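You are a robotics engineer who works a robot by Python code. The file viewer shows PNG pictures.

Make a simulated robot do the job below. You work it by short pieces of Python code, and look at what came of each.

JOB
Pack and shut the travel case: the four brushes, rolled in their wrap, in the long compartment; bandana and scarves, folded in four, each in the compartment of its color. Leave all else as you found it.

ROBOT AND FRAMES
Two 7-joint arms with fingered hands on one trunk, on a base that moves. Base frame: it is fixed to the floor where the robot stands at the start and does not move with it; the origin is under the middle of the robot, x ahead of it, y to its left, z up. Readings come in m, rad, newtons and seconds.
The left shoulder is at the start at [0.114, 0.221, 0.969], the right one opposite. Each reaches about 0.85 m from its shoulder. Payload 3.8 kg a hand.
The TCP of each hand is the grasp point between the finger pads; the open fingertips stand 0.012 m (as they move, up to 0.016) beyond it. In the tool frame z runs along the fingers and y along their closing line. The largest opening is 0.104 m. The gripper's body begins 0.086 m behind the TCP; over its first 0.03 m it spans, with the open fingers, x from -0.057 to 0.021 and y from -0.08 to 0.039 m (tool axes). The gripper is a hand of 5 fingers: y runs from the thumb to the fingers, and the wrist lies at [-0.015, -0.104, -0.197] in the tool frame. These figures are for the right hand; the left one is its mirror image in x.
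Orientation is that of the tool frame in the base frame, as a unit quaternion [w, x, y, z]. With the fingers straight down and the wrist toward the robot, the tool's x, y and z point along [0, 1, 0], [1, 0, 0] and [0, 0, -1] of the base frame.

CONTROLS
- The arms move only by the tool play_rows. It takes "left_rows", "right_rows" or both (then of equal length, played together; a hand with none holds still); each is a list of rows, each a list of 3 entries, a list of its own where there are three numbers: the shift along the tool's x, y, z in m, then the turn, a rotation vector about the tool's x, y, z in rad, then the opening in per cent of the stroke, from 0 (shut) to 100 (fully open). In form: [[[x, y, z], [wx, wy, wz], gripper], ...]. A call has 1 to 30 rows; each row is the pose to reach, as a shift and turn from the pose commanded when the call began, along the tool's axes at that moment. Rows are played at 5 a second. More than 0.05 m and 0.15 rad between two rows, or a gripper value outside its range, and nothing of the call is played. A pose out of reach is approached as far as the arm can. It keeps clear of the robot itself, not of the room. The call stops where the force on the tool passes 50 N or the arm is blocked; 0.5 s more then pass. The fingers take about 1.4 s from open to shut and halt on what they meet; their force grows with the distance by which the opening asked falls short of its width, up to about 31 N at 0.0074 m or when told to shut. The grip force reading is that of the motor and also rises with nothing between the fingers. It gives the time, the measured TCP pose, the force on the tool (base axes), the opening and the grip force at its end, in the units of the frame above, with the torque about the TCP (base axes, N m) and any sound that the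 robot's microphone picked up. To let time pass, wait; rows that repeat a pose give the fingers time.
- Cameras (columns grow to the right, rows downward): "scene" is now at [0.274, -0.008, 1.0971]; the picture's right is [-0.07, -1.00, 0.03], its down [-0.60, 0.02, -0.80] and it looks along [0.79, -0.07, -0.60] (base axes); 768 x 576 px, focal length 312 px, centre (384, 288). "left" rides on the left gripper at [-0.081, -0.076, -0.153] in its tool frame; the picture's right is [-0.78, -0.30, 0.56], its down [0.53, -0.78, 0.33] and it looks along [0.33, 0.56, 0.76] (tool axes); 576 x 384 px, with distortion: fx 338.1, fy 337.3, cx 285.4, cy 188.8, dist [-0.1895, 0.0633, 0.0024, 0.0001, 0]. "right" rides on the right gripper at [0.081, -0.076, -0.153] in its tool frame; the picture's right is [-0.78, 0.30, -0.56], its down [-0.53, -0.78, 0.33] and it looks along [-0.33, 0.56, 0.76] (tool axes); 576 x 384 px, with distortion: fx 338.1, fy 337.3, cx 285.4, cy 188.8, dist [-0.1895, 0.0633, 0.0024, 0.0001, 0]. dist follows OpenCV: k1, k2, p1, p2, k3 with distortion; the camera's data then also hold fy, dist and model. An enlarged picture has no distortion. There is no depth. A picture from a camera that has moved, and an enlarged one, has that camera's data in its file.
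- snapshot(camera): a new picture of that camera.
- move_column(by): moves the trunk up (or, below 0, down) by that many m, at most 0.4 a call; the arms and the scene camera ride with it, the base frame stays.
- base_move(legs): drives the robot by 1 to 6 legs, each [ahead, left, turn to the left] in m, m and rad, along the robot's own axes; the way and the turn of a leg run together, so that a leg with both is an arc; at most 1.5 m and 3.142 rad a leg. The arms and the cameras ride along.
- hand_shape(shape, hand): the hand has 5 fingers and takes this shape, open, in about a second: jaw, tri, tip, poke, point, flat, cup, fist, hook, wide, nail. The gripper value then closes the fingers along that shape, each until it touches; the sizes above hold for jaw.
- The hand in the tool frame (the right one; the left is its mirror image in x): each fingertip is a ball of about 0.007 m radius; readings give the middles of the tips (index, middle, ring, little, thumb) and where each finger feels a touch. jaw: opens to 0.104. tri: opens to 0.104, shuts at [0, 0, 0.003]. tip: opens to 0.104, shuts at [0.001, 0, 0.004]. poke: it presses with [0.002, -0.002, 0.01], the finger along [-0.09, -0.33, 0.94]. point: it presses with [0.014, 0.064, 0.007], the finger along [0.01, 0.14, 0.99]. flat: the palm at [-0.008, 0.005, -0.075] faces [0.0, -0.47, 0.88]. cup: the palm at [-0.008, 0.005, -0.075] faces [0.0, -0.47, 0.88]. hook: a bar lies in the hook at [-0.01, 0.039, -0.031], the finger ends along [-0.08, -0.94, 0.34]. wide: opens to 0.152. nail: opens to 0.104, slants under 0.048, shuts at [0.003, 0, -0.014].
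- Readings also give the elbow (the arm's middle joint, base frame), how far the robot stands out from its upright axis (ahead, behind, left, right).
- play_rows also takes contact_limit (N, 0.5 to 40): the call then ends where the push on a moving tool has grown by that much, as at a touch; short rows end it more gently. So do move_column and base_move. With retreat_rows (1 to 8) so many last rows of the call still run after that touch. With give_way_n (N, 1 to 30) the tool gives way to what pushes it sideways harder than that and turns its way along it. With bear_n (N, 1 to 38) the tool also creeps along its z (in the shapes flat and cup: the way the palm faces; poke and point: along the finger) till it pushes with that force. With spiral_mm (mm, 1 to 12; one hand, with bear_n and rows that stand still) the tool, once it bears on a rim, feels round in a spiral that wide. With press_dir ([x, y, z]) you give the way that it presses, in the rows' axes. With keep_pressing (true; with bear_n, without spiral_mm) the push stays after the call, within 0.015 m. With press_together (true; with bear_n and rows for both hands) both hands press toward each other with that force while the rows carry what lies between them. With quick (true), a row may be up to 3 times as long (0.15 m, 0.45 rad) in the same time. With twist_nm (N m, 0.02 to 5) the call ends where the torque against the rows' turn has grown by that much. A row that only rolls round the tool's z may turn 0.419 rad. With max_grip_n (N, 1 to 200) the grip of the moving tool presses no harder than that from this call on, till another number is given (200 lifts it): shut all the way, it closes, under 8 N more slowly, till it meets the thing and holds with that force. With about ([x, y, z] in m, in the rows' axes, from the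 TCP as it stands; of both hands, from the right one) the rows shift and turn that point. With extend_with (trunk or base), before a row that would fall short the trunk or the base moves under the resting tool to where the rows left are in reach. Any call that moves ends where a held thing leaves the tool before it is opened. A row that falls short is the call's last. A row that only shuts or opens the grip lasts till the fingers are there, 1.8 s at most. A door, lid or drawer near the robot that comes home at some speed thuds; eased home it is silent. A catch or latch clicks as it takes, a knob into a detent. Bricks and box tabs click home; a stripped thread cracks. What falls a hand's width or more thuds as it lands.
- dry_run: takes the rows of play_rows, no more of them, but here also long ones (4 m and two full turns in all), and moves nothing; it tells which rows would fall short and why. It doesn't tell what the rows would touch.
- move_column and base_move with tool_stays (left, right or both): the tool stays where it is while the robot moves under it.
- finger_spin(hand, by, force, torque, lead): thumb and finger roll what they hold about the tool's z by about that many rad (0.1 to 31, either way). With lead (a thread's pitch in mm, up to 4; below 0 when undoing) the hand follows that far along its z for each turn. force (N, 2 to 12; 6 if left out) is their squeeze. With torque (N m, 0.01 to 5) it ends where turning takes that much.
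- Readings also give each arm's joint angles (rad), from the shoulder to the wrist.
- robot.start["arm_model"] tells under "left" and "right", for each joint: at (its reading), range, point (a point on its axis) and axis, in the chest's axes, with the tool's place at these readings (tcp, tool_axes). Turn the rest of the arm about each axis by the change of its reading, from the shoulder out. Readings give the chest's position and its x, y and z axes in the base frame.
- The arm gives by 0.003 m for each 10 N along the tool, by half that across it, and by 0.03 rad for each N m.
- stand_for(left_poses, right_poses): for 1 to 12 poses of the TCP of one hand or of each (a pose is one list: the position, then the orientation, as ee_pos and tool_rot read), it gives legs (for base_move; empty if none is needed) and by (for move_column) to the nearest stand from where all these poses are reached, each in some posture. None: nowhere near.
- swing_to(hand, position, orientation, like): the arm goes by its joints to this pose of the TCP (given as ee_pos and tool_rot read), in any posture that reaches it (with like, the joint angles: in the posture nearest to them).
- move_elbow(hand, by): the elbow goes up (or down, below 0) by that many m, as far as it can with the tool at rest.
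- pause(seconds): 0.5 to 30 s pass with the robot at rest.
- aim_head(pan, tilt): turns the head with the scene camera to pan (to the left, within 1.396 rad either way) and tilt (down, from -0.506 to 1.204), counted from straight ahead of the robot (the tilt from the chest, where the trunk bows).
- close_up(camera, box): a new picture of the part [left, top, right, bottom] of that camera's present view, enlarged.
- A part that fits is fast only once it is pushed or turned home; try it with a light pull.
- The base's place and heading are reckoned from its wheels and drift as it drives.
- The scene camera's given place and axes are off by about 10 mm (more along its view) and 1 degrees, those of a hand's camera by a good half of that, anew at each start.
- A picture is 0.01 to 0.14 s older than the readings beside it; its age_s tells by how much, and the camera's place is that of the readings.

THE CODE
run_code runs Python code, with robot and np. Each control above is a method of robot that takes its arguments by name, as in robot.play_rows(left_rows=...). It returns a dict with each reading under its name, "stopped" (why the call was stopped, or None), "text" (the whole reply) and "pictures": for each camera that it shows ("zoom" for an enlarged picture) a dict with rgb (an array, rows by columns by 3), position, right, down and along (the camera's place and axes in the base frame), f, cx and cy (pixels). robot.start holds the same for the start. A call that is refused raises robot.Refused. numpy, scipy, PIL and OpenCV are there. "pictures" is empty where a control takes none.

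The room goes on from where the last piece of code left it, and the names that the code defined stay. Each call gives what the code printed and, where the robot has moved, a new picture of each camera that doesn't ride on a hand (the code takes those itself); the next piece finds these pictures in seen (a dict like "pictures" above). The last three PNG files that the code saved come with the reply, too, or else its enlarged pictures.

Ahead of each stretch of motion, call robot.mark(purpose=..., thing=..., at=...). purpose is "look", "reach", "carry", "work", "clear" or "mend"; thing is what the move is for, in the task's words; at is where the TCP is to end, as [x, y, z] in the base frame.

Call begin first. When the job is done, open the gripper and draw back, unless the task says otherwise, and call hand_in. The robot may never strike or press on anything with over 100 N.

Request:
begin()

```text
The code runs in /workdir/runs/start0.
time: 0.0
left_ee_pos: [0.5723, 0.141, 0.9898]
left_tool_rot: [0.0, 0.707, 0.707, -0.001]
left_wrist_force: [0.5, -0.3, -0.1]
left_moment: [0.04, -0.01, 0.02]
left_gripper_width: 0.1037
left_grip_force: 0.1
left_shape: jaw
left_fingertips: [[-0.006, 0.058, 0.0034], [0.0112, 0.0588, 0.0039], [0.028, 0.0601, 0.0004], [0.043, 0.0567, -0.0194], [0.0, -0.0597, 0.0022]]
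left_joint angles: [1.806, 0.597, -0.717, 1.859, 1.005, -2.011, 0.853]
left_elbow: [0.3685, 0.3674, 0.9566]
right_ee_pos: [0.4066, -0.2514, 0.9767]
right_tool_rot: [0.0, 0.707, 0.707, 0.001]
right_wrist_force: [0.6, 0.1, 0.1]
right_moment: [0.0, 0.0, -0.02]
right_gripper_width: 0.1038
right_grip_force: 0.1
right_shape: jaw
right_fingertips: [[0.0048, 0.0576, 0.0028], [-0.0103, 0.06, 0.0031], [-0.0271, 0.0587, 0.0001], [-0.043, 0.0566, -0.0187], [0.0003, -0.0592, 0.0027]]
right_joint angles: [0.826, 1.82, 0.33, 2.402, 1.829, -1.475, 0.883]
right_elbow: [0.1034, -0.5041, 1.0534]
trunk travel left (down, up): [-0.075, 0.381]
robot x, y, heading: [0.0003, 0.0013, 0.005]
stands out: [0.647, 0.316, 0.447, 0.577]
chest position: [0.0778, -0.0005, 0.9833]
chest axes: [[0.9295, 0.0, -0.3689], [0.0, 1.0, 0.0], [0.3689, 0.0, 0.9295]]
head pan, tilt: [-0.07, 0.271]
at 0 s; pictures: scene
```

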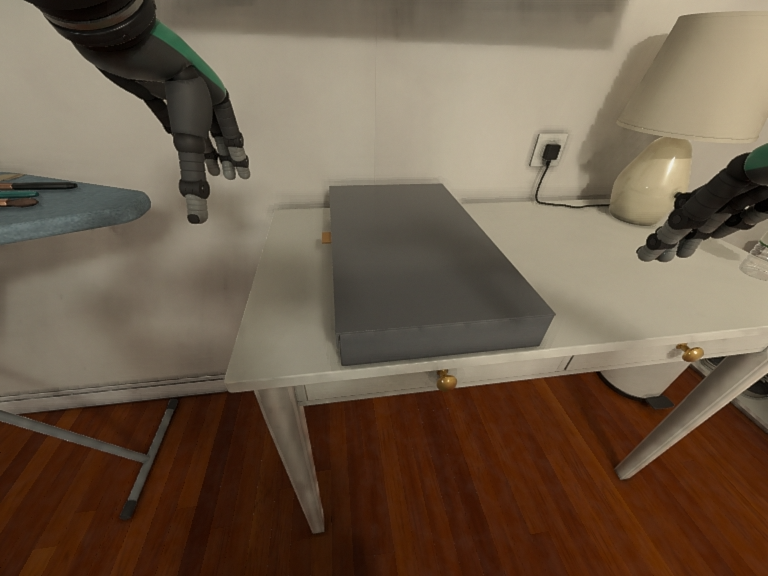

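```python
import json
s=robot.start
for k,v in s.items():
    if k not in('pictures','text'): print(k, v)
p=s['pictures']['scene']
print({k:v for k,v in p.items() if k!='rgb'})
r=robot.close_up(camera='scene',box=[280,150,600,390])
r2=robot.close_up(camera='scene',box=[0,140,160,260])
print(r['text'])
```

```text
stopped None
time 0.0
left_ee_pos [0.5723, 0.141, 0.9898]
left_tool_rot [0.0, 0.707, 0.707, -0.001]
left_wrist_force [0.5, -0.3, -0.1]
left_moment [0.04, -0.01, 0.02]
left_gripper_width 0.1037
left_grip_force 0.1
left_shape jaw
left_fingertips [[-0.006, 0.058, 0.0034], [0.0112, 0.0588, 0.0039], [0.028, 0.0601, 0.0004], [0.043, 0.0567, -0.0194], [0.0, -0.0597, 0.0022]]
left_joint angles [1.806, 0.597, -0.717, 1.859, 1.005, -2.011, 0.853]
left_elbow [0.3685, 0.3674, 0.9566]
right_ee_pos [0.4066, -0.2514, 0.9767]
right_tool_rot [0.0, 0.707, 0.707, 0.001]
right_wrist_force [0.6, 0.1, 0.1]
right_moment [0.0, 0.0, -0.02]
right_gripper_width 0.1038
right_grip_force 0.1
right_shape jaw
right_fingertips [[0.0048, 0.0576, 0.0028], [-0.0103, 0.06, 0.0031], [-0.0271, 0.0587, 0.0001], [-0.043, 0.0566, -0.0187], [0.0003, -0.0592, 0.0027]]
right_joint angles [0.826, 1.82, 0.33, 2.402, 1.829, -1.475, 0.883]
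right_elbow [0.1034, -0.5041, 1.0534]
trunk travel left (down, up) [-0.075, 0.381]
robot x, y, heading [0.0003, 0.0013, 0.005]
stands out [0.647, 0.316, 0.447, 0.577]
chest position [0.0778, -0.0005, 0.9833]
chest axes [[0.9295, 0.0, -0.3689], [0.0, 1.0, 0.0], [0.3689, 0.0, 0.9295]]
head pan, tilt [-0.07, 0.271]
arm_model {'left': {'at': [1.80642, 0.5969, -0.71785, 1.85895, 1.00496, -2.0101, 0.85259], 'range': [[-1.15192, 2.96706], [-0.40143, 2.56563], [-2.56563, 2.56563], [0.03491, 2.51327], [-2.86234, 2.86234], [-2.00713, 2.00713], [-3.00197, 3.00197]], 'point': [[0.0396, 0.1521, 0.0002], [0.0396, 0.2211, 0.0001], [0.1101, 0.2704, 0.0171], [0.2799, 0.3692, 0.0808], [0.2987, 0.309, 0.1698], [0.2869, 0.1571, 0.3327], [0.3339, 0.1571, 0.304]], 'axis': [[0.0, -1.0, 0.0], [-0.2338, 0.0, 0.9723], [-0.8042, -0.5621, -0.1934], [0.5654, -0.623, -0.5405], [0.0528, 0.6813, -0.7301], [-0.3917, -0.6584, -0.6427], [-0.8538, -0.0002, 0.5206]], 'slides': [False, False, False, False, False, False, False], 'tcp': [0.4567, 0.1421, 0.1878], 'tool_axes': [[-0.0005, 1.0, -0.0003], [0.9296, 0.0005, 0.3686], [0.3686, -0.0001, -0.9296]]}, 'right': {'at': [0.82572, 1.82055, 0.33004, 2.4007, 1.82876, -1.47411, 0.88279], 'range': [[-1.15192, 2.96706], [-0.40143, 2.56563], [-2.56563, 2.56563], [0.03491, 2.51327], [-2.86234, 2.86234], [-2.00713, 2.00713], [-3.00197, 3.00197]], 'point': [[0.0396, -0.152, 0.0002], [0.0396, -0.2211, 0.0002], [0.0237, -0.306, 0.0148], [-0.0013, -0.5017, 0.076], [0.0471, -0.4385, 0.1505], [0.1388, -0.267, 0.2597], [0.1858, -0.267, 0.2311]], 'axis': [[0.0, -1.0, 0.0], [-0.6778, 0.0, -0.7353], [-0.1817, -0.969, 0.1675], [-0.8937, 0.2338, 0.383], [0.411, 0.7691, 0.4895], [0.4021, -0.6348, 0.6598], [0.854, 0.0002, -0.5202]], 'slides': [False, False, False, False, False, False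, False], 'tcp': [0.3086, -0.252, 0.1149], 'tool_axes': [[-0.0003, 1.0, 0.0], [0.9294, 0.0003, 0.369], [0.369, 0.0001, -0.9294]]}}
{'position': array([ 0.274 , -0.008 ,  1.0971]), 'right': array([-0.0656, -0.9975,  0.026 ]), 'down': array([-0.6033,  0.0189, -0.7973]), 'along': array([ 0.7948, -0.068 , -0.603 ]), 'f': 311.9, 'cx': 384.0, 'cy': 288.0, 'age_s': 0.035}
2.40 times; it has an f, cx and cy of its own
at 0 s; pictures: 002_zoom.png, 003_zoom.png
```

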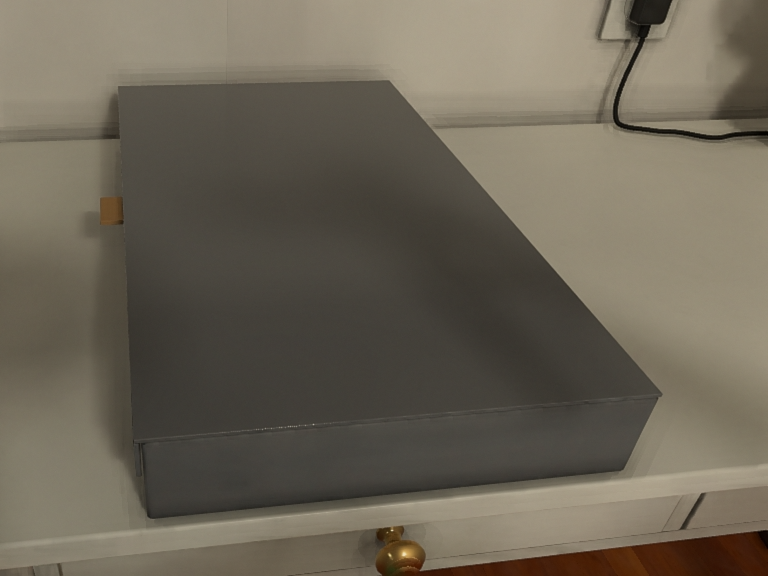

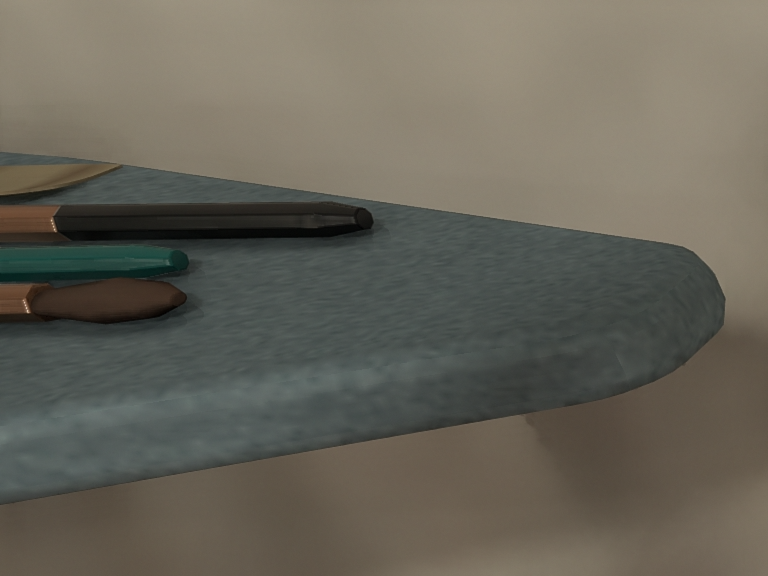

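```python
import numpy as np, cv2
from PIL import Image
P0=robot.start['pictures']['scene']
robot.mark(purpose='look',thing='brushes, wrap, bandana and scarves on the ironing board',at=[0.5723,0.141,0.9898])
r=robot.aim_head(pan=1.0,tilt=0.27)
print(r['text'])
```

```text
time: 1.7
left_ee_pos: [0.5723, 0.141, 0.9899]
left_tool_rot: [0.0, 0.707, 0.707, -0.001]
left_wrist_force: [0.1, 0.3, 0.0]
left_moment: [0.02, 0.02, 0.04]
left_gripper_width: 0.1037
left_grip_force: 0.1
left_shape: jaw
left_fingertips: [[-0.006, 0.058, 0.0034], [0.0112, 0.0588, 0.0039], [0.028, 0.0601, 0.0004], [0.043, 0.0567, -0.0194], [0.0, -0.0597, 0.0022]]
left_joint angles: [1.806, 0.597, -0.717, 1.859, 1.005, -2.011, 0.853]
left_elbow: [0.3685, 0.3674, 0.9566]
right_ee_pos: [0.4066, -0.2514, 0.9767]
right_tool_rot: [0.0, 0.707, 0.707, 0.001]
right_wrist_force: [-0.3, 0.7, -0.4]
right_moment: [0.03, 0.05, 0.0]
right_gripper_width: 0.1038
right_grip_force: 0.1
right_shape: jaw
right_fingertips: [[0.0048, 0.0576, 0.0028], [-0.0103, 0.06, 0.0031], [-0.0271, 0.0587, 0.0001], [-0.043, 0.0566, -0.0187], [0.0003, -0.0592, 0.0027]]
right_joint angles: [0.826, 1.82, 0.33, 2.4, 1.829, -1.475, 0.883]
right_elbow: [0.1034, -0.5041, 1.0534]
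trunk travel left (down, up): [-0.075, 0.381]
robot x, y, heading: [0.0003, 0.0013, 0.005]
stands out: [0.647, 0.316, 0.447, 0.577]
chest position: [0.0778, -0.0005, 0.9833]
chest axes: [[0.9295, 0.0, -0.3689], [0.0, 1.0, 0.0], [0.3689, 0.0, 0.9295]]
head pan, tilt: [0.998, 0.271]
at 2 s; pictures: scene
```

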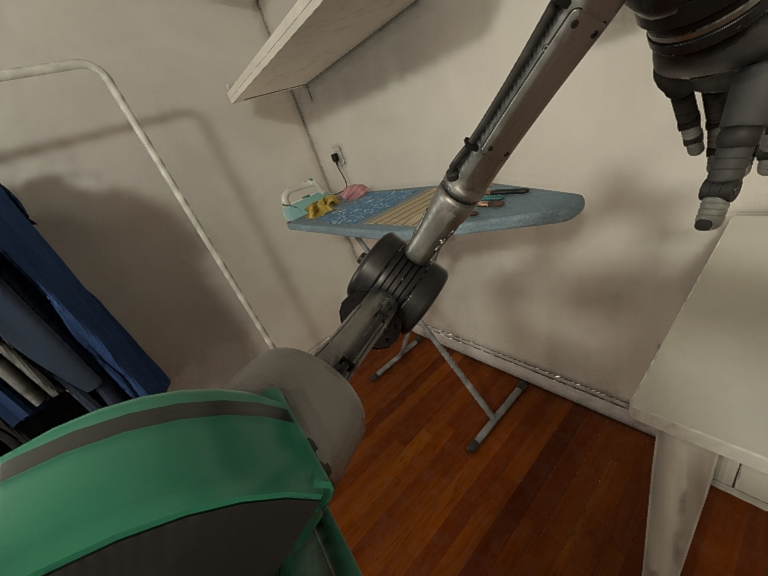

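```python
P1=seen['scene']
print({k:v for k,v in P1.items() if k!='rgb'})
r=robot.close_up(camera='scene',box=[270,150,430,270])
Z1=r['pictures']['zoom']
r=robot.close_up(camera='scene',box=[400,140,600,290])
Z2=r['pictures']['zoom']
```

```text
{'position': array([0.2264, 0.0929, 1.1163]), 'right': array([ 0.7816, -0.5412, -0.3102]), 'down': array([-0.4898, -0.2245, -0.8424]), 'along': array([ 0.3862,  0.8104, -0.4406]), 'f': 311.9, 'cx': 384.0, 'cy': 288.0, 'age_s': 0.02}
at 2 s; pictures: 006_zoom.png, 007_zoom.png
```

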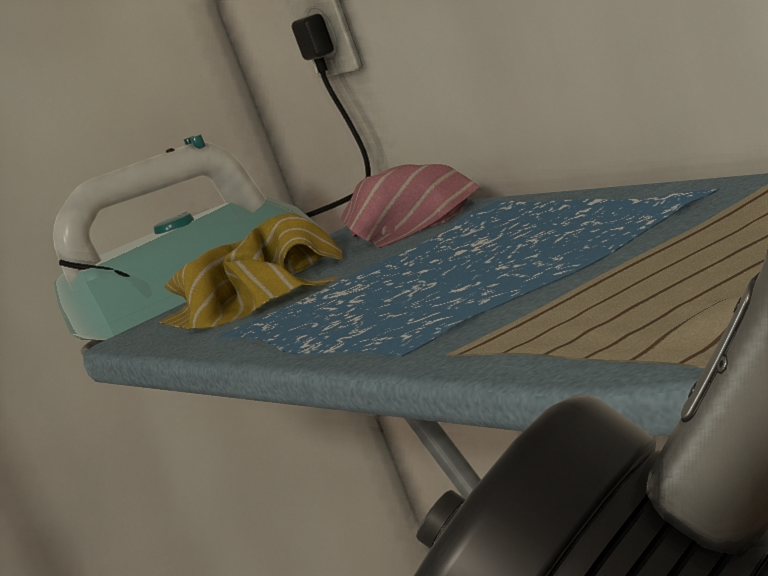

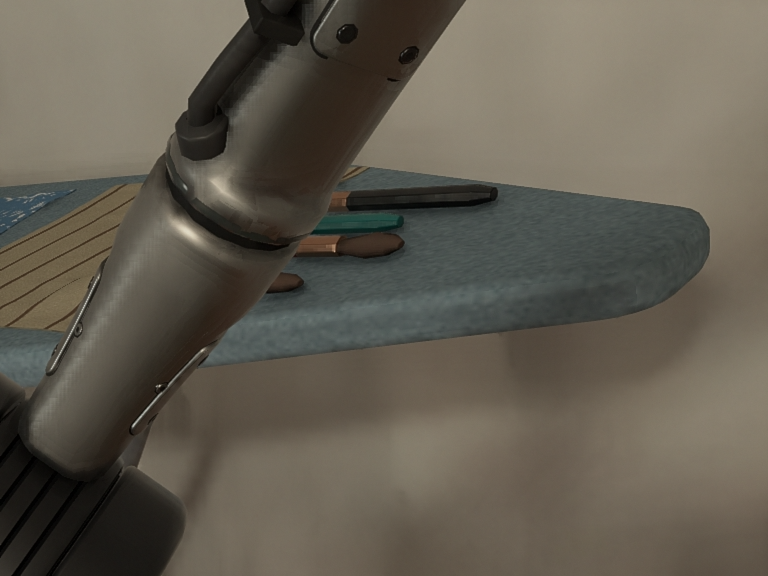

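```python
def ray(P,u,v):
    d=np.array(P['along'])+np.array(P['right'])*(u-P['cx'])/P['f']+np.array(P['down'])*(v-P['cy'])/P['f']
    return np.array(P['position']),d/np.linalg.norm(d)
def onz(P,u,v,z):
    o,d=ray(P,u,v); return o+d*(z-o[2])/d[2]
def proj(P,X):
    X=np.array(X,float)-np.array(P['position'])
    z=X@np.array(P['along']); return np.array([P['cx']+P['f']*(X@np.array(P['right']))/z,P['cy']+P['f']*(X@np.array(P['down']))/z]).T
def tri(obs):
    A=np.zeros((3,3));b=np.zeros(3)
    for P,u,v in obs:
        o,d=ray(P,u,v);M=np.eye(3)-np.outer(d,d);A+=M;b+=M@o
    X=np.linalg.solve(A,b)
    return X,[np.round(proj(P,X)-[u,v],1) for P,u,v in obs]
np.set_printoptions(precision=4,suppress=True,linewidth=150)
print('table foot FL',onz(P0,318,532,0),'FR',onz(P0,623,479,0))
print('board feet',onz(P0,126,518,0),onz(P0,175,400,0),onz(P1,471,451,0),onz(P1,524,383,0),onz(P1,373,380,0),onz(P1,420,338,0))
print('wall',onz(P0,0,415,0),onz(P0,225,392,0),onz(P1,640,428,0),onz(P1,415,333,0))
print('table corner',tri([(P0,224,381),(P1,630,405)]), tri([(P0,274,209),(P1,729,217)]))
print('board tip',tri([(P0,151,203),(P1,584,203)]))
print('brush end',tri([(P0,76,185.5),(P1,528.5,190.5)]))
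for z in(.74,.76,.78,.80):
    print(z,onz(P0,224,381,z),onz(P0,274,209,z),onz(P0,342,365,z),onz(P0,539,346,z))
print('rack',onz(P1,0,75,1.6))
```

```text
table foot FL [0.5738 0.1326 0.    ] FR [ 0.6581 -0.8485  0.    ]
board feet [0.6397 0.6897 0.    ] [1.0267 0.7267 0.    ] [0.6283 0.7185 0.    ] [1.0109 0.759  0.    ] [0.5789 1.3493 0.    ] [0.9528 1.3927 0.    ]
wall [0.9941 1.327  0.    ] [1.0539 0.5477 0.    ] [1.0666 0.369  0.    ] [0.9667 1.4563 0.    ]
table corner (array([0.6335, 0.2416, 0.6211]), [array([0.1, 0.9]), array([ 0.1, -1. ])]) (array([1.408 , 0.3196, 0.6104]), [array([-0.1,  1.9]), array([ 1.2, -2.5])])
board tip (array([1.0953, 0.5394, 0.7672]), [array([-0. , -0.1]), array([-0. ,  0.1])])
brush end (array([1.0898, 0.6954, 0.8116]), [array([0.2, 1.1]), array([ 0.1, -0.9])])
0.74 [0.5452 0.1799 0.74  ] [1.119  0.2349 0.74  ] [0.565  0.0236 0.74  ] [ 0.5884 -0.2789  0.74  ]
0.76 [0.53   0.1694 0.76  ] [1.0717 0.2213 0.76  ] [0.5487 0.0218 0.76  ] [ 0.5708 -0.2638  0.76  ]
0.78 [0.5148 0.1588 0.78  ] [1.0244 0.2077 0.78  ] [0.5324 0.02   0.78  ] [ 0.5532 -0.2486  0.78  ]
0.8 [0.4996 0.1483 0.8   ] [0.977  0.1941 0.8   ] [0.5161 0.0183 0.8   ] [ 0.5356 -0.2334  0.8   ]
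rack [0.0002 1.6191 1.6   ]
at 2 s; pictures: none, as the robot has not moved
```

```python
rl=robot.snapshot(camera='left'); L0=rl['pictures']['left']
rr=robot.snapshot(camera='right'); R0=rr['pictures']['right']
print({k:v for k,v in L0.items() if k!='rgb'})
print({k:v for k,v in R0.items() if k!='rgb'})
def save(P,name,s=2):
    im=Image.fromarray(np.array(P['rgb']).astype(np.uint8)); im=im.resize((int(im.width*s),int(im.height*s)),Image.LANCZOS); im.save(name)
save(L0,'l.png');save(R0,'r.png')
```

```text
{'position': array([0.4948, 0.0623, 1.1434]), 'right': array([-0.296 , -0.7767, -0.556 ]), 'down': array([-0.7773,  0.5342, -0.3323]), 'along': array([ 0.555 ,  0.3338, -0.7619]), 'f': 338.1, 'cx': 285.4, 'cy': 188.8, 'fy': 337.3, 'dist': array([-0.1895,  0.0633,  0.0024,  0.0001,  0.    ]), 'model': 'radial', 'age_s': 0.048}
{'position': array([ 0.3306, -0.1701,  1.1295]), 'right': array([ 0.2969, -0.7754,  0.5573]), 'down': array([-0.7757, -0.5362, -0.3328]), 'along': array([ 0.5569, -0.3335, -0.7606]), 'f': 338.1, 'cx': 285.4, 'cy': 188.8, 'fy': 337.3, 'dist': array([-0.1895,  0.0633,  0.0024,  0.0001,  0.    ]), 'model': 'radial', 'age_s': 0.03}
at 2 s; pictures: l.png, r.png
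```

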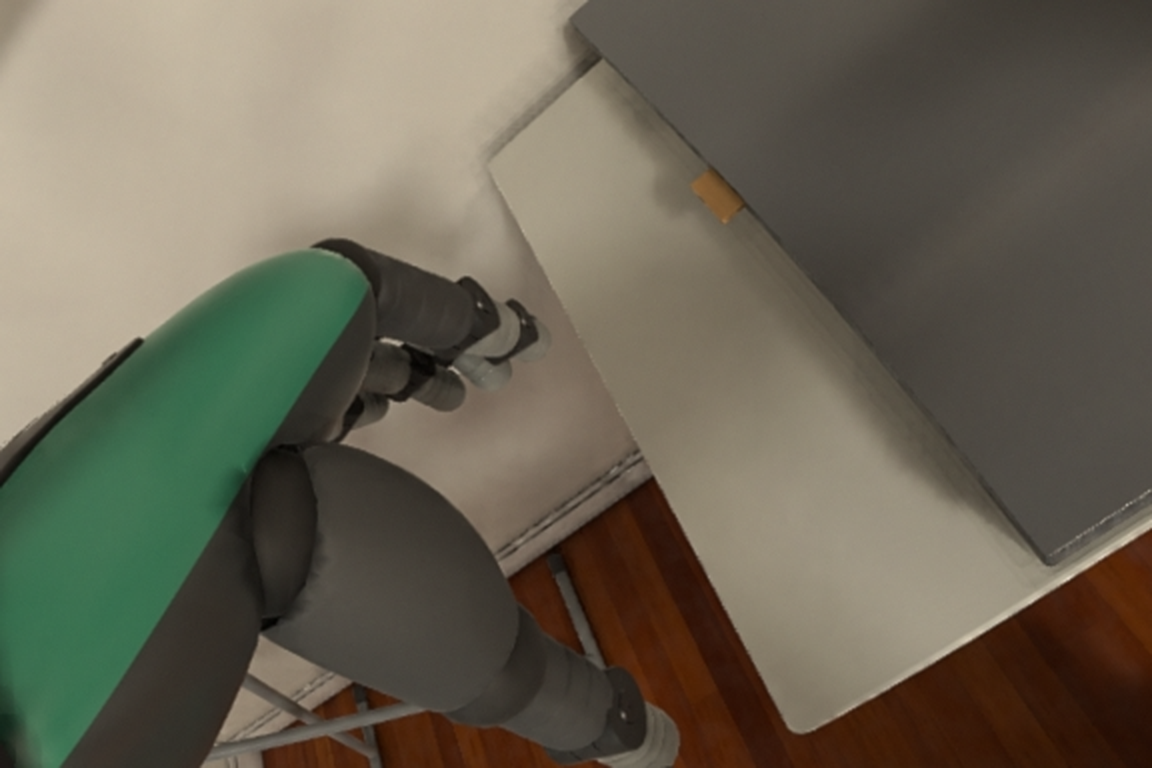

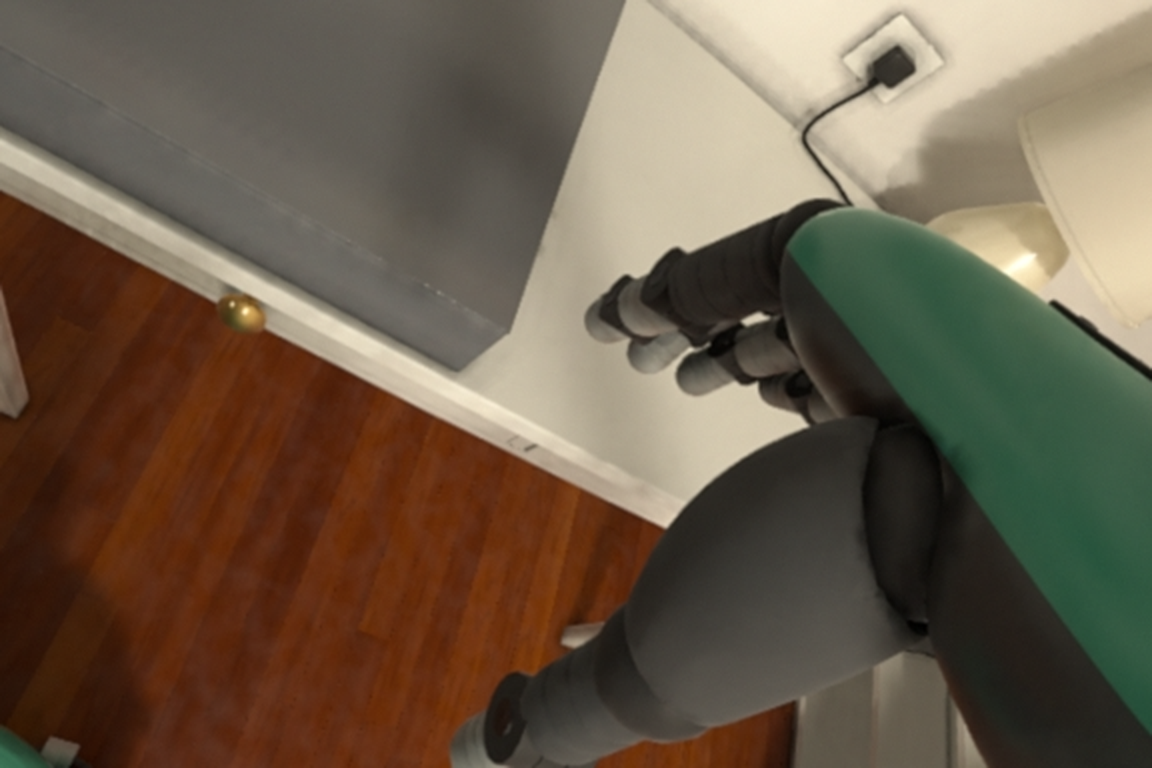

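```python
def ray(P,u,v):
    if 'dist' in P and P['dist'] is not None and np.any(P['dist']):
        K=np.array([[P['f'],0,P['cx']],[0,P.get('fy',P['f']),P['cy']],[0,0,1.]])
        x,y=cv2.undistortPointsIter(np.array([[[u,v]]],float),K,np.array(P['dist'],float),None,None,(3,50,1e-9))[0,0]
    else:
        x,y=(u-P['cx'])/P['f'],(v-P['cy'])/P.get('fy',P['f'])
    d=np.array(P['along'])+np.array(P['right'])*x+np.array(P['down'])*y
    return np.array(P['position']),d/np.linalg.norm(d)
def proj(P,X):
    X=np.array(X,float)-np.array(P['position'])
    z=X@np.array(P['along']); x=X@np.array(P['right'])/z; y=X@np.array(P['down'])/z
    if 'dist' in P and P['dist'] is not None and np.any(P['dist']):
        k1,k2,p1,p2,k3=P['dist']; r2=x*x+y*y; c=1+k1*r2+k2*r2*r2+k3*r2**3
        x,y=x*c+2*p1*x*y+p2*(r2+2*x*x), y*c+p1*(r2+2*y*y)+2*p2*x*y
    return np.stack([P['cx']+P['f']*x,P['cy']+P.get('fy',P['f'])*y],-1)
print('lid near-left',tri([(P0,335.8,333.7),(L0,1046/2,562/2)]))
print('lid far-left',tri([(P0,329.3,186),(L0,569/2,20/2)]))
print('lid near-right',tri([(P0,555.5,314.8),(R0,511/2,331/2)]))
print('case near-right bottom',tri([(P0,539.5,345.8),(R0,459/2,371/2)]))
print('table near-left',tri([(P0,224,381),(L0,795/2,733/2)]))
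print('table far-left',tri([(P0,274,209),(L0,488/2,165/2)]))
print('tab near outer',tri([(P0,321.8,243.3),(L0,725/2,222/2)]))
print('tab far outer',tri([(P0,322,232.3),(L0,692/2,182/2)]))
print('knob',tri([(P0,447.5,382),(R0,241/2,314/2)]))
r=robot.close_up(camera='left',box=[320,60,410,120]);ZL=r['pictures']['zoom']
r=robot.close_up(camera='left',box=[470,230,576,300]);ZL2=r['pictures']['zoom']
```

```text
lid near-left (array([0.5167, 0.0297, 0.8495]), [array([-6.8,  1.8]), array([ 7.8, -6.8])])
lid far-left (array([1.0437, 0.0756, 0.829 ]), [array([-2.5,  0.9]), array([ 2.1, -3.3])])
lid near-right (array([ 0.5542, -0.255 ,  0.8329]), [array([1.5, 2. ]), array([ 0.5, -2.7])])
case near-right bottom (array([ 0.5481, -0.2505,  0.7795]), [array([2.4, 3.2]), array([ 0.6, -4.1])])
table near-left (array([0.5006, 0.1601, 0.7981]), [array([-10.1,   0.7]), array([ 8.3, -6.6])])
table far-left (array([1.0141, 0.2131, 0.7841]), [array([-3.5,  0.1]), array([ 3.1, -3.1])])
tab near outer (array([0.7551, 0.0669, 0.8298]), [array([-3.4,  0.9]), array([ 3.3, -4. ])])
tab far outer (array([0.7974, 0.0702, 0.8292]), [array([-3. ,  0.8]), array([ 2.9, -3.6])])
knob (array([ 0.5212, -0.1223,  0.7421]), [array([2.5, 4.2]), array([ 0.7, -5.2])])
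at 2 s; pictures: 010_zoom.png, 011_zoom.png
```

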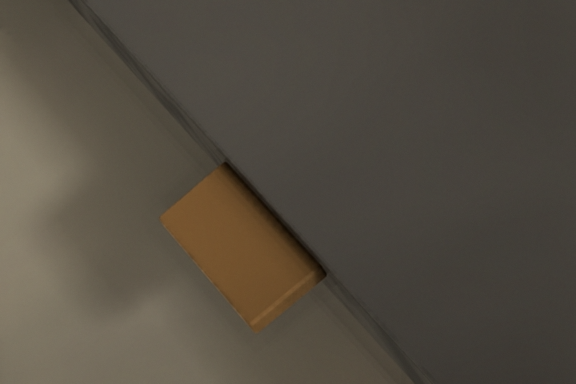

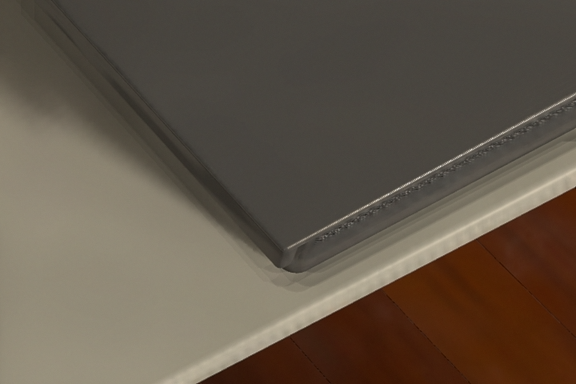

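```python
from scipy.spatial.transform import Rotation as Rot
def q2R(q): return Rot.from_quat([q[1],q[2],q[3],q[0]]).as_matrix()
def R2q(R):
    q=Rot.from_matrix(R).as_quat(); return [q[3],q[0],q[1],q[2]]
def tips(r,h):
    return np.array(r[h+'_ee_pos'])+np.array(r[h+'_fingertips'])@q2R(r[h+'_tool_rot']).T
def overlay(P,pts,name,s=1,rad=None,box=None):
    im=np.array(P['rgb']).astype(np.uint8).copy()
    im=cv2.resize(im,None,fx=s,fy=s,interpolation=cv2.INTER_CUBIC)
    for i,X in enumerate(pts):
        z=(np.array(X)-P['position'])@np.array(P['along'])
        if z<0.02: continue
        u,v=(proj(P,X)+.5)*s-.5
        if abs(u)>5000 or abs(v)>5000: continue
        cv2.circle(im,(int(round(u)),int(round(v))),1,(255,0,0),-1)
        if rad: cv2.circle(im,(int(round(u)),int(round(v))),int(rad*P['f']/z*s),(255,0,0),1)
        cv2.putText(im,str(i),(int(u)+4,int(v)-4),0,0.4,(255,255,0),1)
    if box: im=im[int(box[1]*s):int(box[3]*s),int(box[0]*s):int(box[2]*s)]
    Image.fromarray(im).save(name)
S0=robot.start
overlay(P0,np.vstack([tips(S0,'left'),tips(S0,'right')]),'a.png',5,0.007,[150,110,300,240])
overlay(P0,np.vstack([tips(S0,'left'),tips(S0,'right')]),'b.png',5,0.007,[610,160,768,290])
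overlay(P1,np.vstack([tips(S0,'left'),tips(S0,'right')]),'c.png',5,0.007,[640,110,768,250])
```

```text
at 2 s; pictures: a.png, b.png, c.png
```

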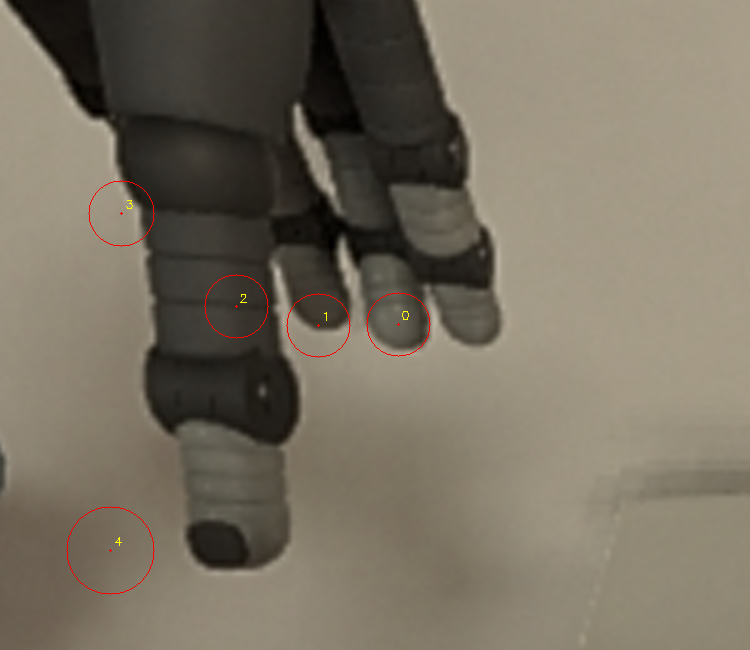

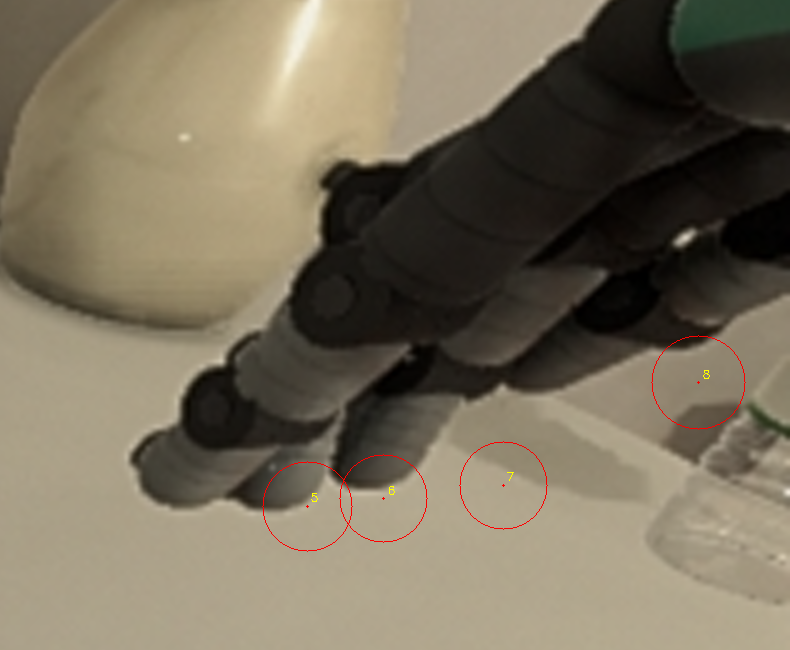

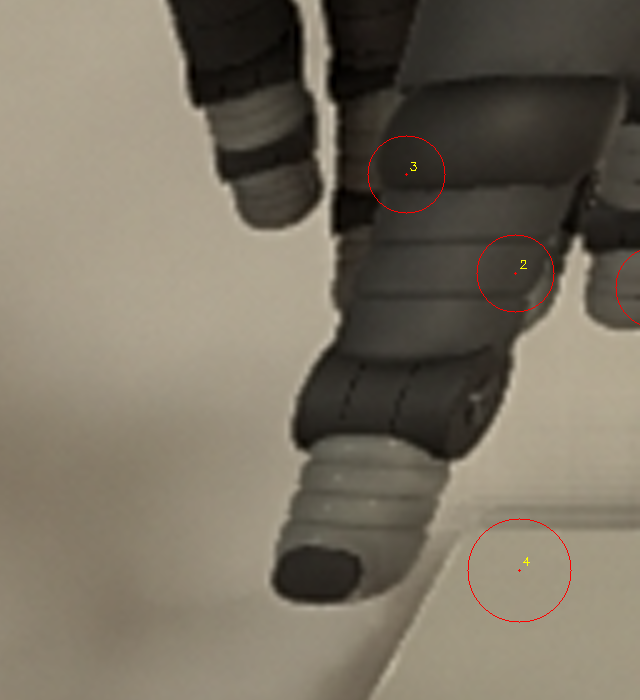

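```python
overlay(L0,tips(S0,'left'),'a.png',4,0.007,[180,120,380,384])
overlay(R0,tips(S0,'right'),'b.png',4,0.007,[200,120,430,384])
```

```text
at 2 s; pictures: a.png, b.png
```

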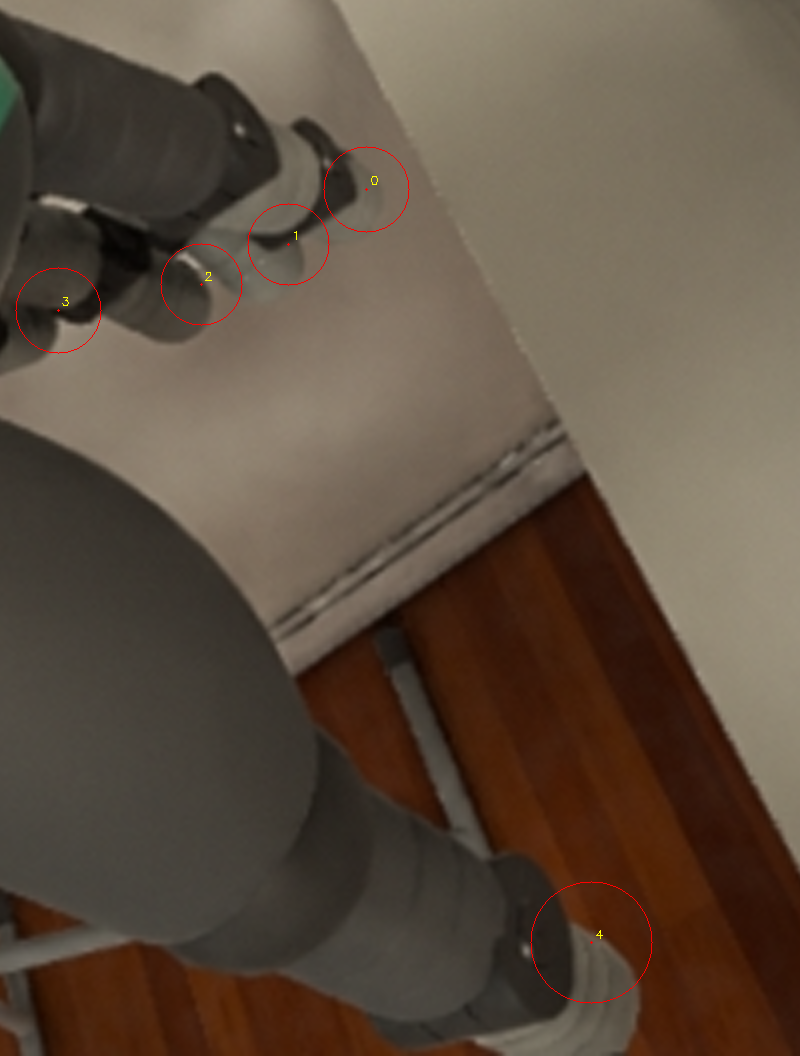

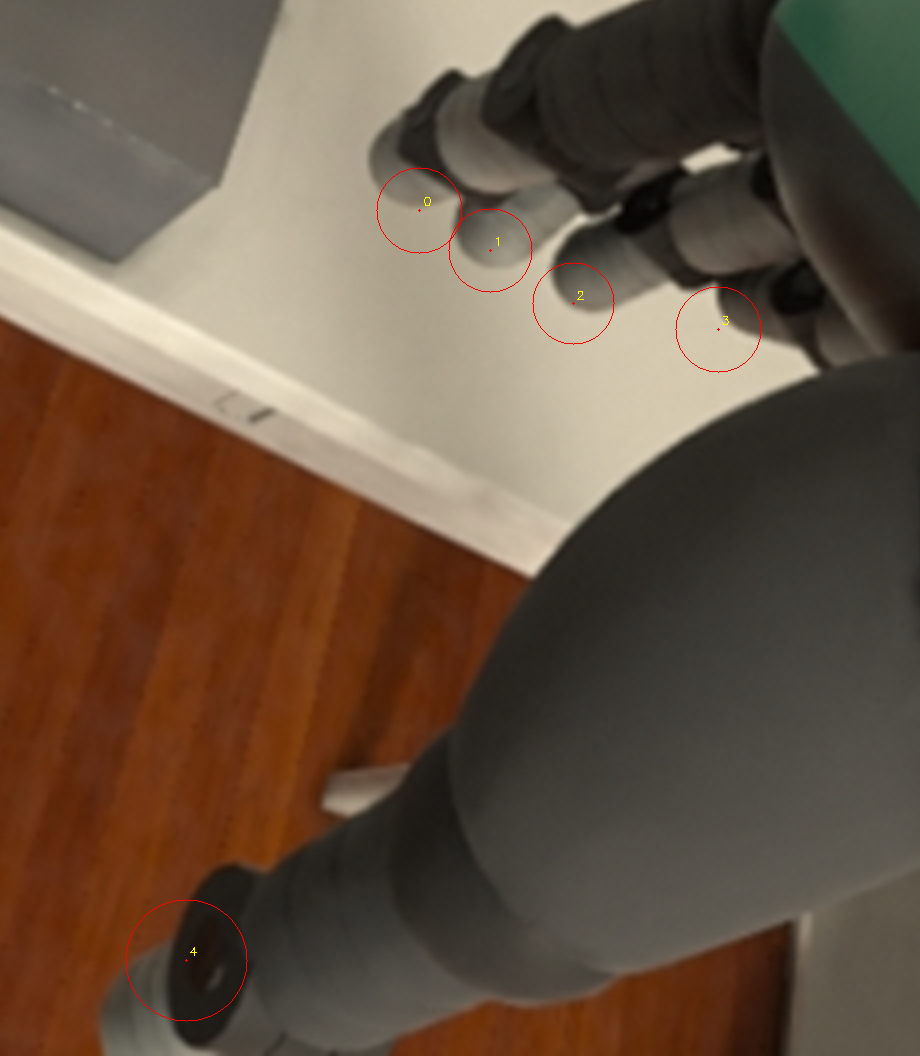

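```python
from scipy.optimize import least_squares
CAL={'scene':np.zeros(6),'left':np.zeros(6),'right':np.zeros(6)}
def fix(P,cam,c=None):
    c=CAL[cam] if c is None else c
    B=np.array([P['right'],P['down'],P['along']],float).T
    U,_,Vt=np.linalg.svd(B);B=U@Vt
    B2=B@Rot.from_rotvec(c[3:]).as_matrix()
    Q=dict(P);Q['position']=np.array(P['position'])+B@c[:3];Q['right'],Q['down'],Q['along']=B2.T
    return Q
def px(o,s,u,v): return (o[0]+(u+.5)/s-.5,o[1]+(v+.5)/s-.5)
TL=np.array(S0['left_ee_pos'])+np.array([[-0.006,0.059,0.003],[0.011,0.059,0.004],[0.028,0.06,0],[0.043,0.057,-0.019],[0,-0.06,0.002]])@q2R(S0['left_tool_rot']).T
TR=np.array(S0['right_ee_pos'])+np.array([[0.006,0.059,0.003],[-0.011,0.059,0.004],[-0.028,0.06,0],[-0.043,0.057,-0.019],[0,-0.06,0.002]])@q2R(S0['right_tool_rot']).T
KN=[] # known points: (cam,P,X,(u,v),sigma)
for i,uv,sg in [(4,(238,527),3),(0,(470,318),1.5),(1,(397,320),1.5),(2,(320,300),1.5)]: KN.append(('scene',P0,TL[i],px((150,110),5,*uv),sg))
for i,uv,sg in [(0,(180,467),2),(1,(277,468),2),(2,(377,447),2)]: KN.append(('scene',P0,TR[i],px((610,160),5,*uv),sg))
for i,uv,sg in [(4,(348,552),3),(3,(277,192),2),(2,(372,290),2),(0,(625,290),3)]:
    if i!=0: KN.append(('scene',P1,TL[i],px((640,110),5,*uv),sg))
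for i,uv,sg in [(0,(340,205),2),(1,(262,262),2),(2,(168,302),2),(4,(572,1005),10)]: KN.append(('left',L0,TL[i],px((180,120),4,*uv),sg))
for i,uv,sg in [(0,(412,162),2),(1,(498,226),2),(2,(596,267),2),(3,(760,295),3),(4,(165,1010),10)]: KN.append(('right',R0,TR[i],px((200,120),4,*uv),sg))
h=lambda u,v:(u/2-.25,v/2-.25)
FP={'lidNL':[('scene',P0,(335.8,333.7)),('left',L0,h(1046,555))],
'lidFL':[('scene',P0,(329.3,186)),('left',L0,h(569,20))],
'lidNR':[('scene',P0,(555.5,314.8)),('right',R0,h(511,331))],
'botNR':[('scene',P0,(539.5,345.8)),('right',R0,h(459,371))],
'tabNL':[('scene',P0,(224,381)),('left',L0,h(795,733)),('scene',P1,(630,405))],
'tabFL':[('scene',P0,(274,209)),('left',L0,h(488,165)),('scene',P1,(729,217))],
'tabN':[('scene',P0,(321.8,243.3)),('left',L0,h(725,222))],
'tabF':[('scene',P0,(322,232.3)),('left',L0,h(692,182))],
'knob':[('scene',P0,(447.5,382)),('right',R0,h(241,314))],
'plug':[('scene',P0,(551,151.5)),('right',R0,h(893,66))],
'footR':[('scene',P0,(175,399)),('left',L0,h(556,555)),('scene',P1,(524,382))],
'btip':[('scene',P0,(151,203)),('scene',P1,(584,203))],
'brend':[('scene',P0,(76,185.5)),('scene',P1,(528.5,190.5))],
}
SAMEZ=[['lidNL','lidFL','lidNR'],['tabNL','tabFL','botNR']]
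FIXZ={'footR':(0.02,0.01)}
def bundle(verbose=True):
    names=list(FP);X0=[tri([(fix(P,c),*uv) for c,P,uv in FP[n]])[0] for n in names]
    cams=['scene','left','right']
    sig={'scene':np.array([.01,.01,.02,.017,.017,.017]),'left':np.array([.006,.006,.01,.01,.01,.01])};sig['right']=sig['left']
    def res(x):
        C={c:x[6*i:6*i+6] for i,c in enumerate(cams)};X=dict(zip(names,x[18:].reshape(-1,3)));r=[];cache={}
        def F(P,c):
            if id(P) not in cache: cache[id(P)]=fix(P,c,C[c])
            return cache[id(P)]
        for c in cams: r+=list(C[c]/sig[c])
        for c,P,Xk,uv,sg in KN: r+=list((proj(F(P,c),Xk)-uv)/sg)
        for n in names:
            for c,P,uv in FP[n]: r+=list((proj(F(P,c),X[n])-uv)/(1.0*max(1,P['f']/340/2)))
        for g in SAMEZ:
            for n in g[1:]: r.append((X[n][2]-X[g[0]][2])/0.001)
        for n,(z,sg) in FIXZ.items(): r.append((X[n][2]-z)/sg)
        return np.array(r)
    s=least_squares(res,np.r_[np.concatenate([CAL[c] for c in cams]),np.ravel(X0)],loss='soft_l1',f_scale=1.5)
    for i,c in enumerate(cams): CAL[c]=s.x[6*i:6*i+6].copy()
    X=dict(zip(names,s.x[18:].reshape(-1,3)))
    if verbose:
        print(CAL,s.cost)
        for c,P,Xk,uv,sg in KN: print(c,np.round(proj(fix(P,c),Xk)-uv,1),end='; ')
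        print()
        for n in names: print(n,X[n],[np.round(proj(fix(P,c),X[n])-uv,1) for c,P,uv in FP[n]])
    return X
XB=bundle()
```

```text
{'scene': array([-0.0058,  0.0068, -0.0267, -0.0085,  0.0034, -0.0041]), 'left': array([ 0.0039, -0.0027,  0.0101,  0.0032, -0.0032, -0.0022]), 'right': array([-0.0004,  0.0027,  0.021 , -0.0111,  0.0071,  0.0064])} 15.275842691545371
scene [ 0.2 -0.3]; scene [ 0.7 -0.7]; scene [ 0.6 -0.3]; scene [ 0.2 -0.2]; scene [-0.5  0.4]; scene [-2.2  1.1]; scene [-2.2  0.6]; scene [-0.7  0.5]; scene [1.8 1. ]; scene [ 2.2 -1.1]; left [-0.1 -1.2]; left [ 0.3 -0.2]; left [0.5 0.5]; left [-0.5  2.3]; right [ 0.8 -1.1]; right [-0.5 -0.8]; right [-0.3  0.4]; right [-2.4  0.2]; right [0.2 4.1]; 
lidNL [0.5269 0.0331 0.8223] [array([-0. , -0.2]), array([0.1, 0.1])]
lidFL [1.0499 0.0807 0.8222] [array([-0.8,  0.1]), array([ 0.3, -0.4])]
lidNR [ 0.5527 -0.2666  0.8224] [array([-0.8, -0.5]), array([0.1, 0.8])]
botNR [ 0.5523 -0.2659  0.7586] [array([-0.5, -0. ]), array([0.2, 0.4])]
tabNL [0.507  0.179  0.7585] [array([0.3, 1.2]), array([-0. , -0.1]), array([ 0.1, -0.7])]
tabFL [1.0493 0.2314 0.7583] [array([-1. ,  0.6]), array([-0.4,  0.9]), array([ 1.3, -0.8])]
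tabN [0.7673 0.0724 0.8152] [array([ 0.2, -0.1]), array([-0.1,  0.1])]
tabF [0.8091 0.0755 0.8163] [array([ 0.3, -0.1]), array([-0.1,  0.1])]
knob [ 0.5405 -0.1338  0.6915] [array([0.3, 0.6]), array([ 0.1, -0.6])]
plug [ 1.1076 -0.5148  0.9006] [array([0., 0.]), array([ 0., -0.])]
footR [0.9819 0.7187 0.0211] [array([-0.6,  0.3]), array([ 0. , -0.5]), array([0.4, 0.2])]
btip [0.8643 0.4088 0.8543] [array([ 0., -1.]), array([-0. ,  1.1])]
brend [0.8697 0.5343 0.8837] [array([-0. ,  0.1]), array([-0. , -0.1])]
at 2 s; pictures: none, as the robot has not moved
```

```python
from scipy.spatial.transform import Slerp
AM=S0['arm_model']
def fk(h,q,all=False):
    m=AM[h];R=np.eye(3);t=np.zeros(3);pts=[];axs=[]
    for i in range(7):
        a=np.array(m['axis'][i]);a=a/np.linalg.norm(a);p=np.array(m['point'][i])
        pts.append(R@p+t);axs.append(R@a)
        Ri=Rot.from_rotvec(a*(q[i]-m['at'][i])).as_matrix()
        t=R@(p-Ri@p)+t;R=R@Ri
    P=R@np.array(m['tcp'])+t;T=R@np.array(m['tool_axes']).T
    return (P,T,np.array(pts),np.array(axs)) if all else (P,T)
def ik(h,P,T,q0,chest,it=60):
    cp,cR=chest;P=cR.T@(np.array(P)-cp);T=cR.T@T
    rg=np.array(AM[h]['range']);q=np.array(q0,float)
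    for k in range(it):
        p,t,pts,axs=fk(h,q,True)
        e=np.r_[P-p,0.3*Rot.from_matrix(T@t.T).as_rotvec()]
        if np.linalg.norm(e)<3e-4: break
        J=np.vstack([np.cross(axs,p-pts).T,0.3*axs.T])
        W=np.ones(7)
        for _ in range(3):
            Jw=J*W;dq=W*(Jw.T@np.linalg.solve(Jw@Jw.T+1e-4*np.eye(6),e))
            bad=((q<=rg[:,0]+.021)&(dq<0))|((q>=rg[:,1]-.021)&(dq>0))
            if not bad.any():break
            W[bad]=0
        dq*=min(1,0.3/(np.abs(dq).max()+1e-9));q=np.clip(q+dq,rg[:,0]+.02,rg[:,1]-.02)
    return q,np.linalg.norm(e),cR@pts[3]+cp
ST=dict(r)  # last state
def upd(r):
    global ST
    if 'left_ee_pos' in r: ST=r
    return r
ST=S0
def pose(h,r=None):
    r=r or ST; return np.array(r[h+'_ee_pos'],float),q2R(r[h+'_tool_rot'])
def chest(r=None):
    r=r or ST; return np.array(r['chest position']),np.array(r['chest axes']).T
Rx=lambda a:Rot.from_rotvec([np.radians(a),0,0]).as_matrix()
Ry=lambda a:Rot.from_rotvec([0,np.radians(a),0]).as_matrix()
Rz=lambda a:Rot.from_rotvec([0,0,np.radians(a)]).as_matrix()
DOWN=np.array([[0,1,0],[1,0,0],[0,0,-1.]]).T
def pl(P,T): return [float(x) for x in list(P)+list(R2q(T))]
TH=5.1;RC=Rz(TH)
HINGE=np.array([0.5527,-0.2666,0.820])
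TAB=np.array([0.789,0.067,0.813])
def lidpt(X,a): return HINGE+RC@Rx(a)@RC.T@(np.array(X)-HINGE)
for h in('left','right'):
  for a0,k in((45,1),(45,.5),(60,.7),(30,.5)):
    ps=[pl(lidpt(TAB,a),RC@Rx(-a0+k*a)@DOWN) for a in(0,30,60,90,110)]
    try:
        r=robot.stand_for(**{h+'_poses':ps}); print(h,a0,k,r['text'])
    except Exception as e: print(e)
P0f=fix(P0,'scene')
print('lamp base',onz(P0f,640,220,.759),'shade low-left', onz(P0f,616,123,1.02),'bottle',onz(P0f,755,272,.759))
```

```text
left 45 1 legs: [[0.375, -0.375, 0.0]]
by: 0.1
left 45 0.5 legs: [[0.3, -0.3, 0.0]]
by: 0.1
left 60 0.7 legs: [[0.3, -0.375, 0.0]]
by: 0.0
left 30 0.5 legs: [[0.3, -0.375, 0.0]]
by: 0.1
right 45 1 legs: [[0.225, -0.075, 0.0], [0.0, 0.0, 0.524]]
by: 0.0
right 45 0.5 legs: [[0.225, 0.0, 0.0], [0.0, 0.0, 0.262]]
by: 0.0
right 60 0.7 legs: [[0.225, -0.075, 0.0], [0.0, 0.0, 0.524]]
by: 0.0
right 30 0.5 legs: [[0.225, -0.075, 0.0], [0.0, 0.0, 0.262]]
by: 0.0
lamp base [ 0.9852 -0.7574  0.759 ] shade low-left [ 0.8057 -0.4302  1.02  ] bottle [ 0.7358 -0.8252  0.759 ]
at 2 s; pictures: scene
```

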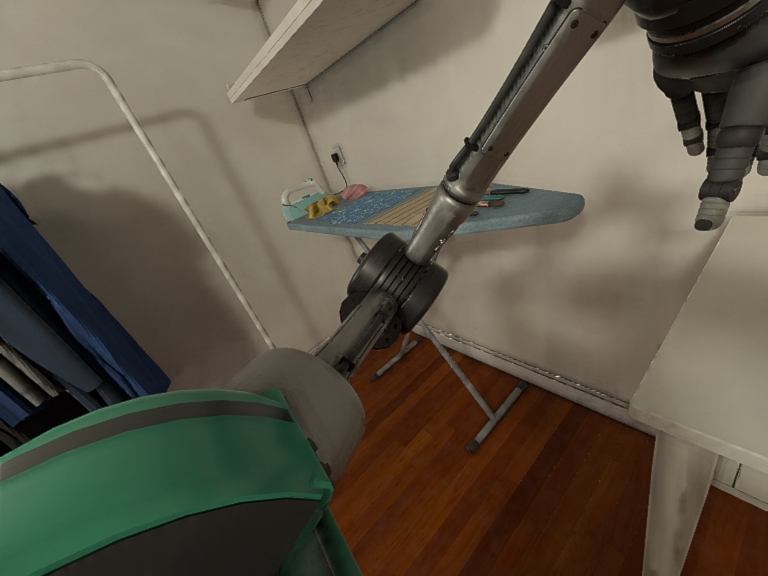

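```python
def onwall(P,u,v,off=0):
    o,d=ray(P,u,v);n=RC[:,0];return o+d*((np.array([1.06,0.23,0])-o)@n-off)/(d@n)
P1f=fix(P1,'scene')
print('shelf at wall',onwall(P1f,305,85),onwall(P1f,415,2),'corner',onwall(P1f,262,10),onwall(P1f,330,180))
zs=onwall(P1f,305,85)[2];print('shelf front',onz(P1f,231,101,zs),onz(P1f,312,8,zs))
robot.mark(purpose='look',thing='travel case',at=list(pose('right')[0]))
r=upd(robot.aim_head(pan=0.0,tilt=0.62))
```

```text
shelf at wall [0.9336 1.646  1.3756] [0.9992 0.9116 1.3766] corner [0.9223 1.7731 1.705 ] [0.9243 1.7505 0.9446]
shelf front [0.5705 1.5641 1.3756] [0.6392 0.837  1.3756]
at 3 s; pictures: scene
```

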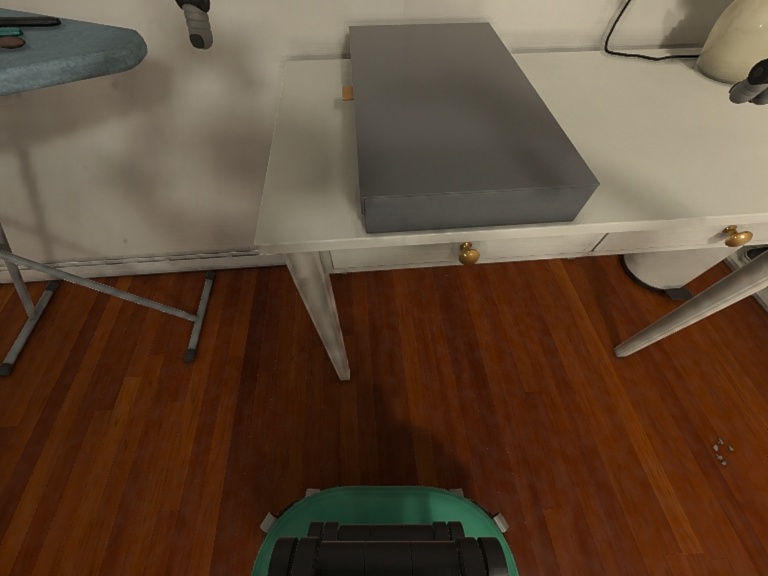

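```python
P2=seen['scene'];P2f=fix(P2,'scene')
for z in(0.05,.2,.3,.4,.5,.6): print(z,onz(P2f,384,487,z),onz(P2f,262,525,z),onz(P2f,384,522,z),onz(P2f,384,541,z))
print('legs',onz(P2f,345,379,0),onz(P2f,620,356,0),'board feet',onz(P2f,189,362,0),onz(P2f,4,376,0))
print(proj(P2f,[XB['lidNL'],XB['lidFL'],XB['lidNR'],XB['tabN'],XB['tabF']]))
robot.mark(purpose='look',thing='room above the travel case',at=list(pose('right')[0]))
r=upd(robot.aim_head(pan=0.0,tilt=-0.15))
```

```text
0.05 [0.228  0.0001 0.05  ] [0.143  0.3227 0.05  ] [0.1495 0.0001 0.05  ] [0.11 0.   0.05]
0.2 [0.2286 0.0009 0.2   ] [0.1559 0.2767 0.2   ] [0.1615 0.0009 0.2   ] [0.1277 0.0008 0.2   ]
0.3 [0.229  0.0015 0.3   ] [0.1646 0.246  0.3   ] [0.1695 0.0014 0.3   ] [0.1395 0.0014 0.3   ]
0.4 [0.2294 0.002  0.4   ] [0.1732 0.2153 0.4   ] [0.1775 0.0019 0.4   ] [0.1513 0.0019 0.4   ]
0.5 [0.2298 0.0025 0.5   ] [0.1818 0.1847 0.5   ] [0.1855 0.0025 0.5   ] [0.1632 0.0025 0.5   ]
0.6 [0.2302 0.0031 0.6   ] [0.1904 0.154  0.6   ] [0.1935 0.003  0.6   ] [0.175 0.003 0.6  ]
legs [0.5435 0.1354 0.    ] [ 0.6292 -0.8561  0.    ] board feet [0.6026 0.6949 0.    ] [0.5511 1.3172 0.    ]
[[360.4433 197.7836]
 [348.0751  26.4242]
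 [599.0269 184.6993]
 [342.7838 100.0107]
 [342.6486  86.5643]]
at 5 s; pictures: scene
```

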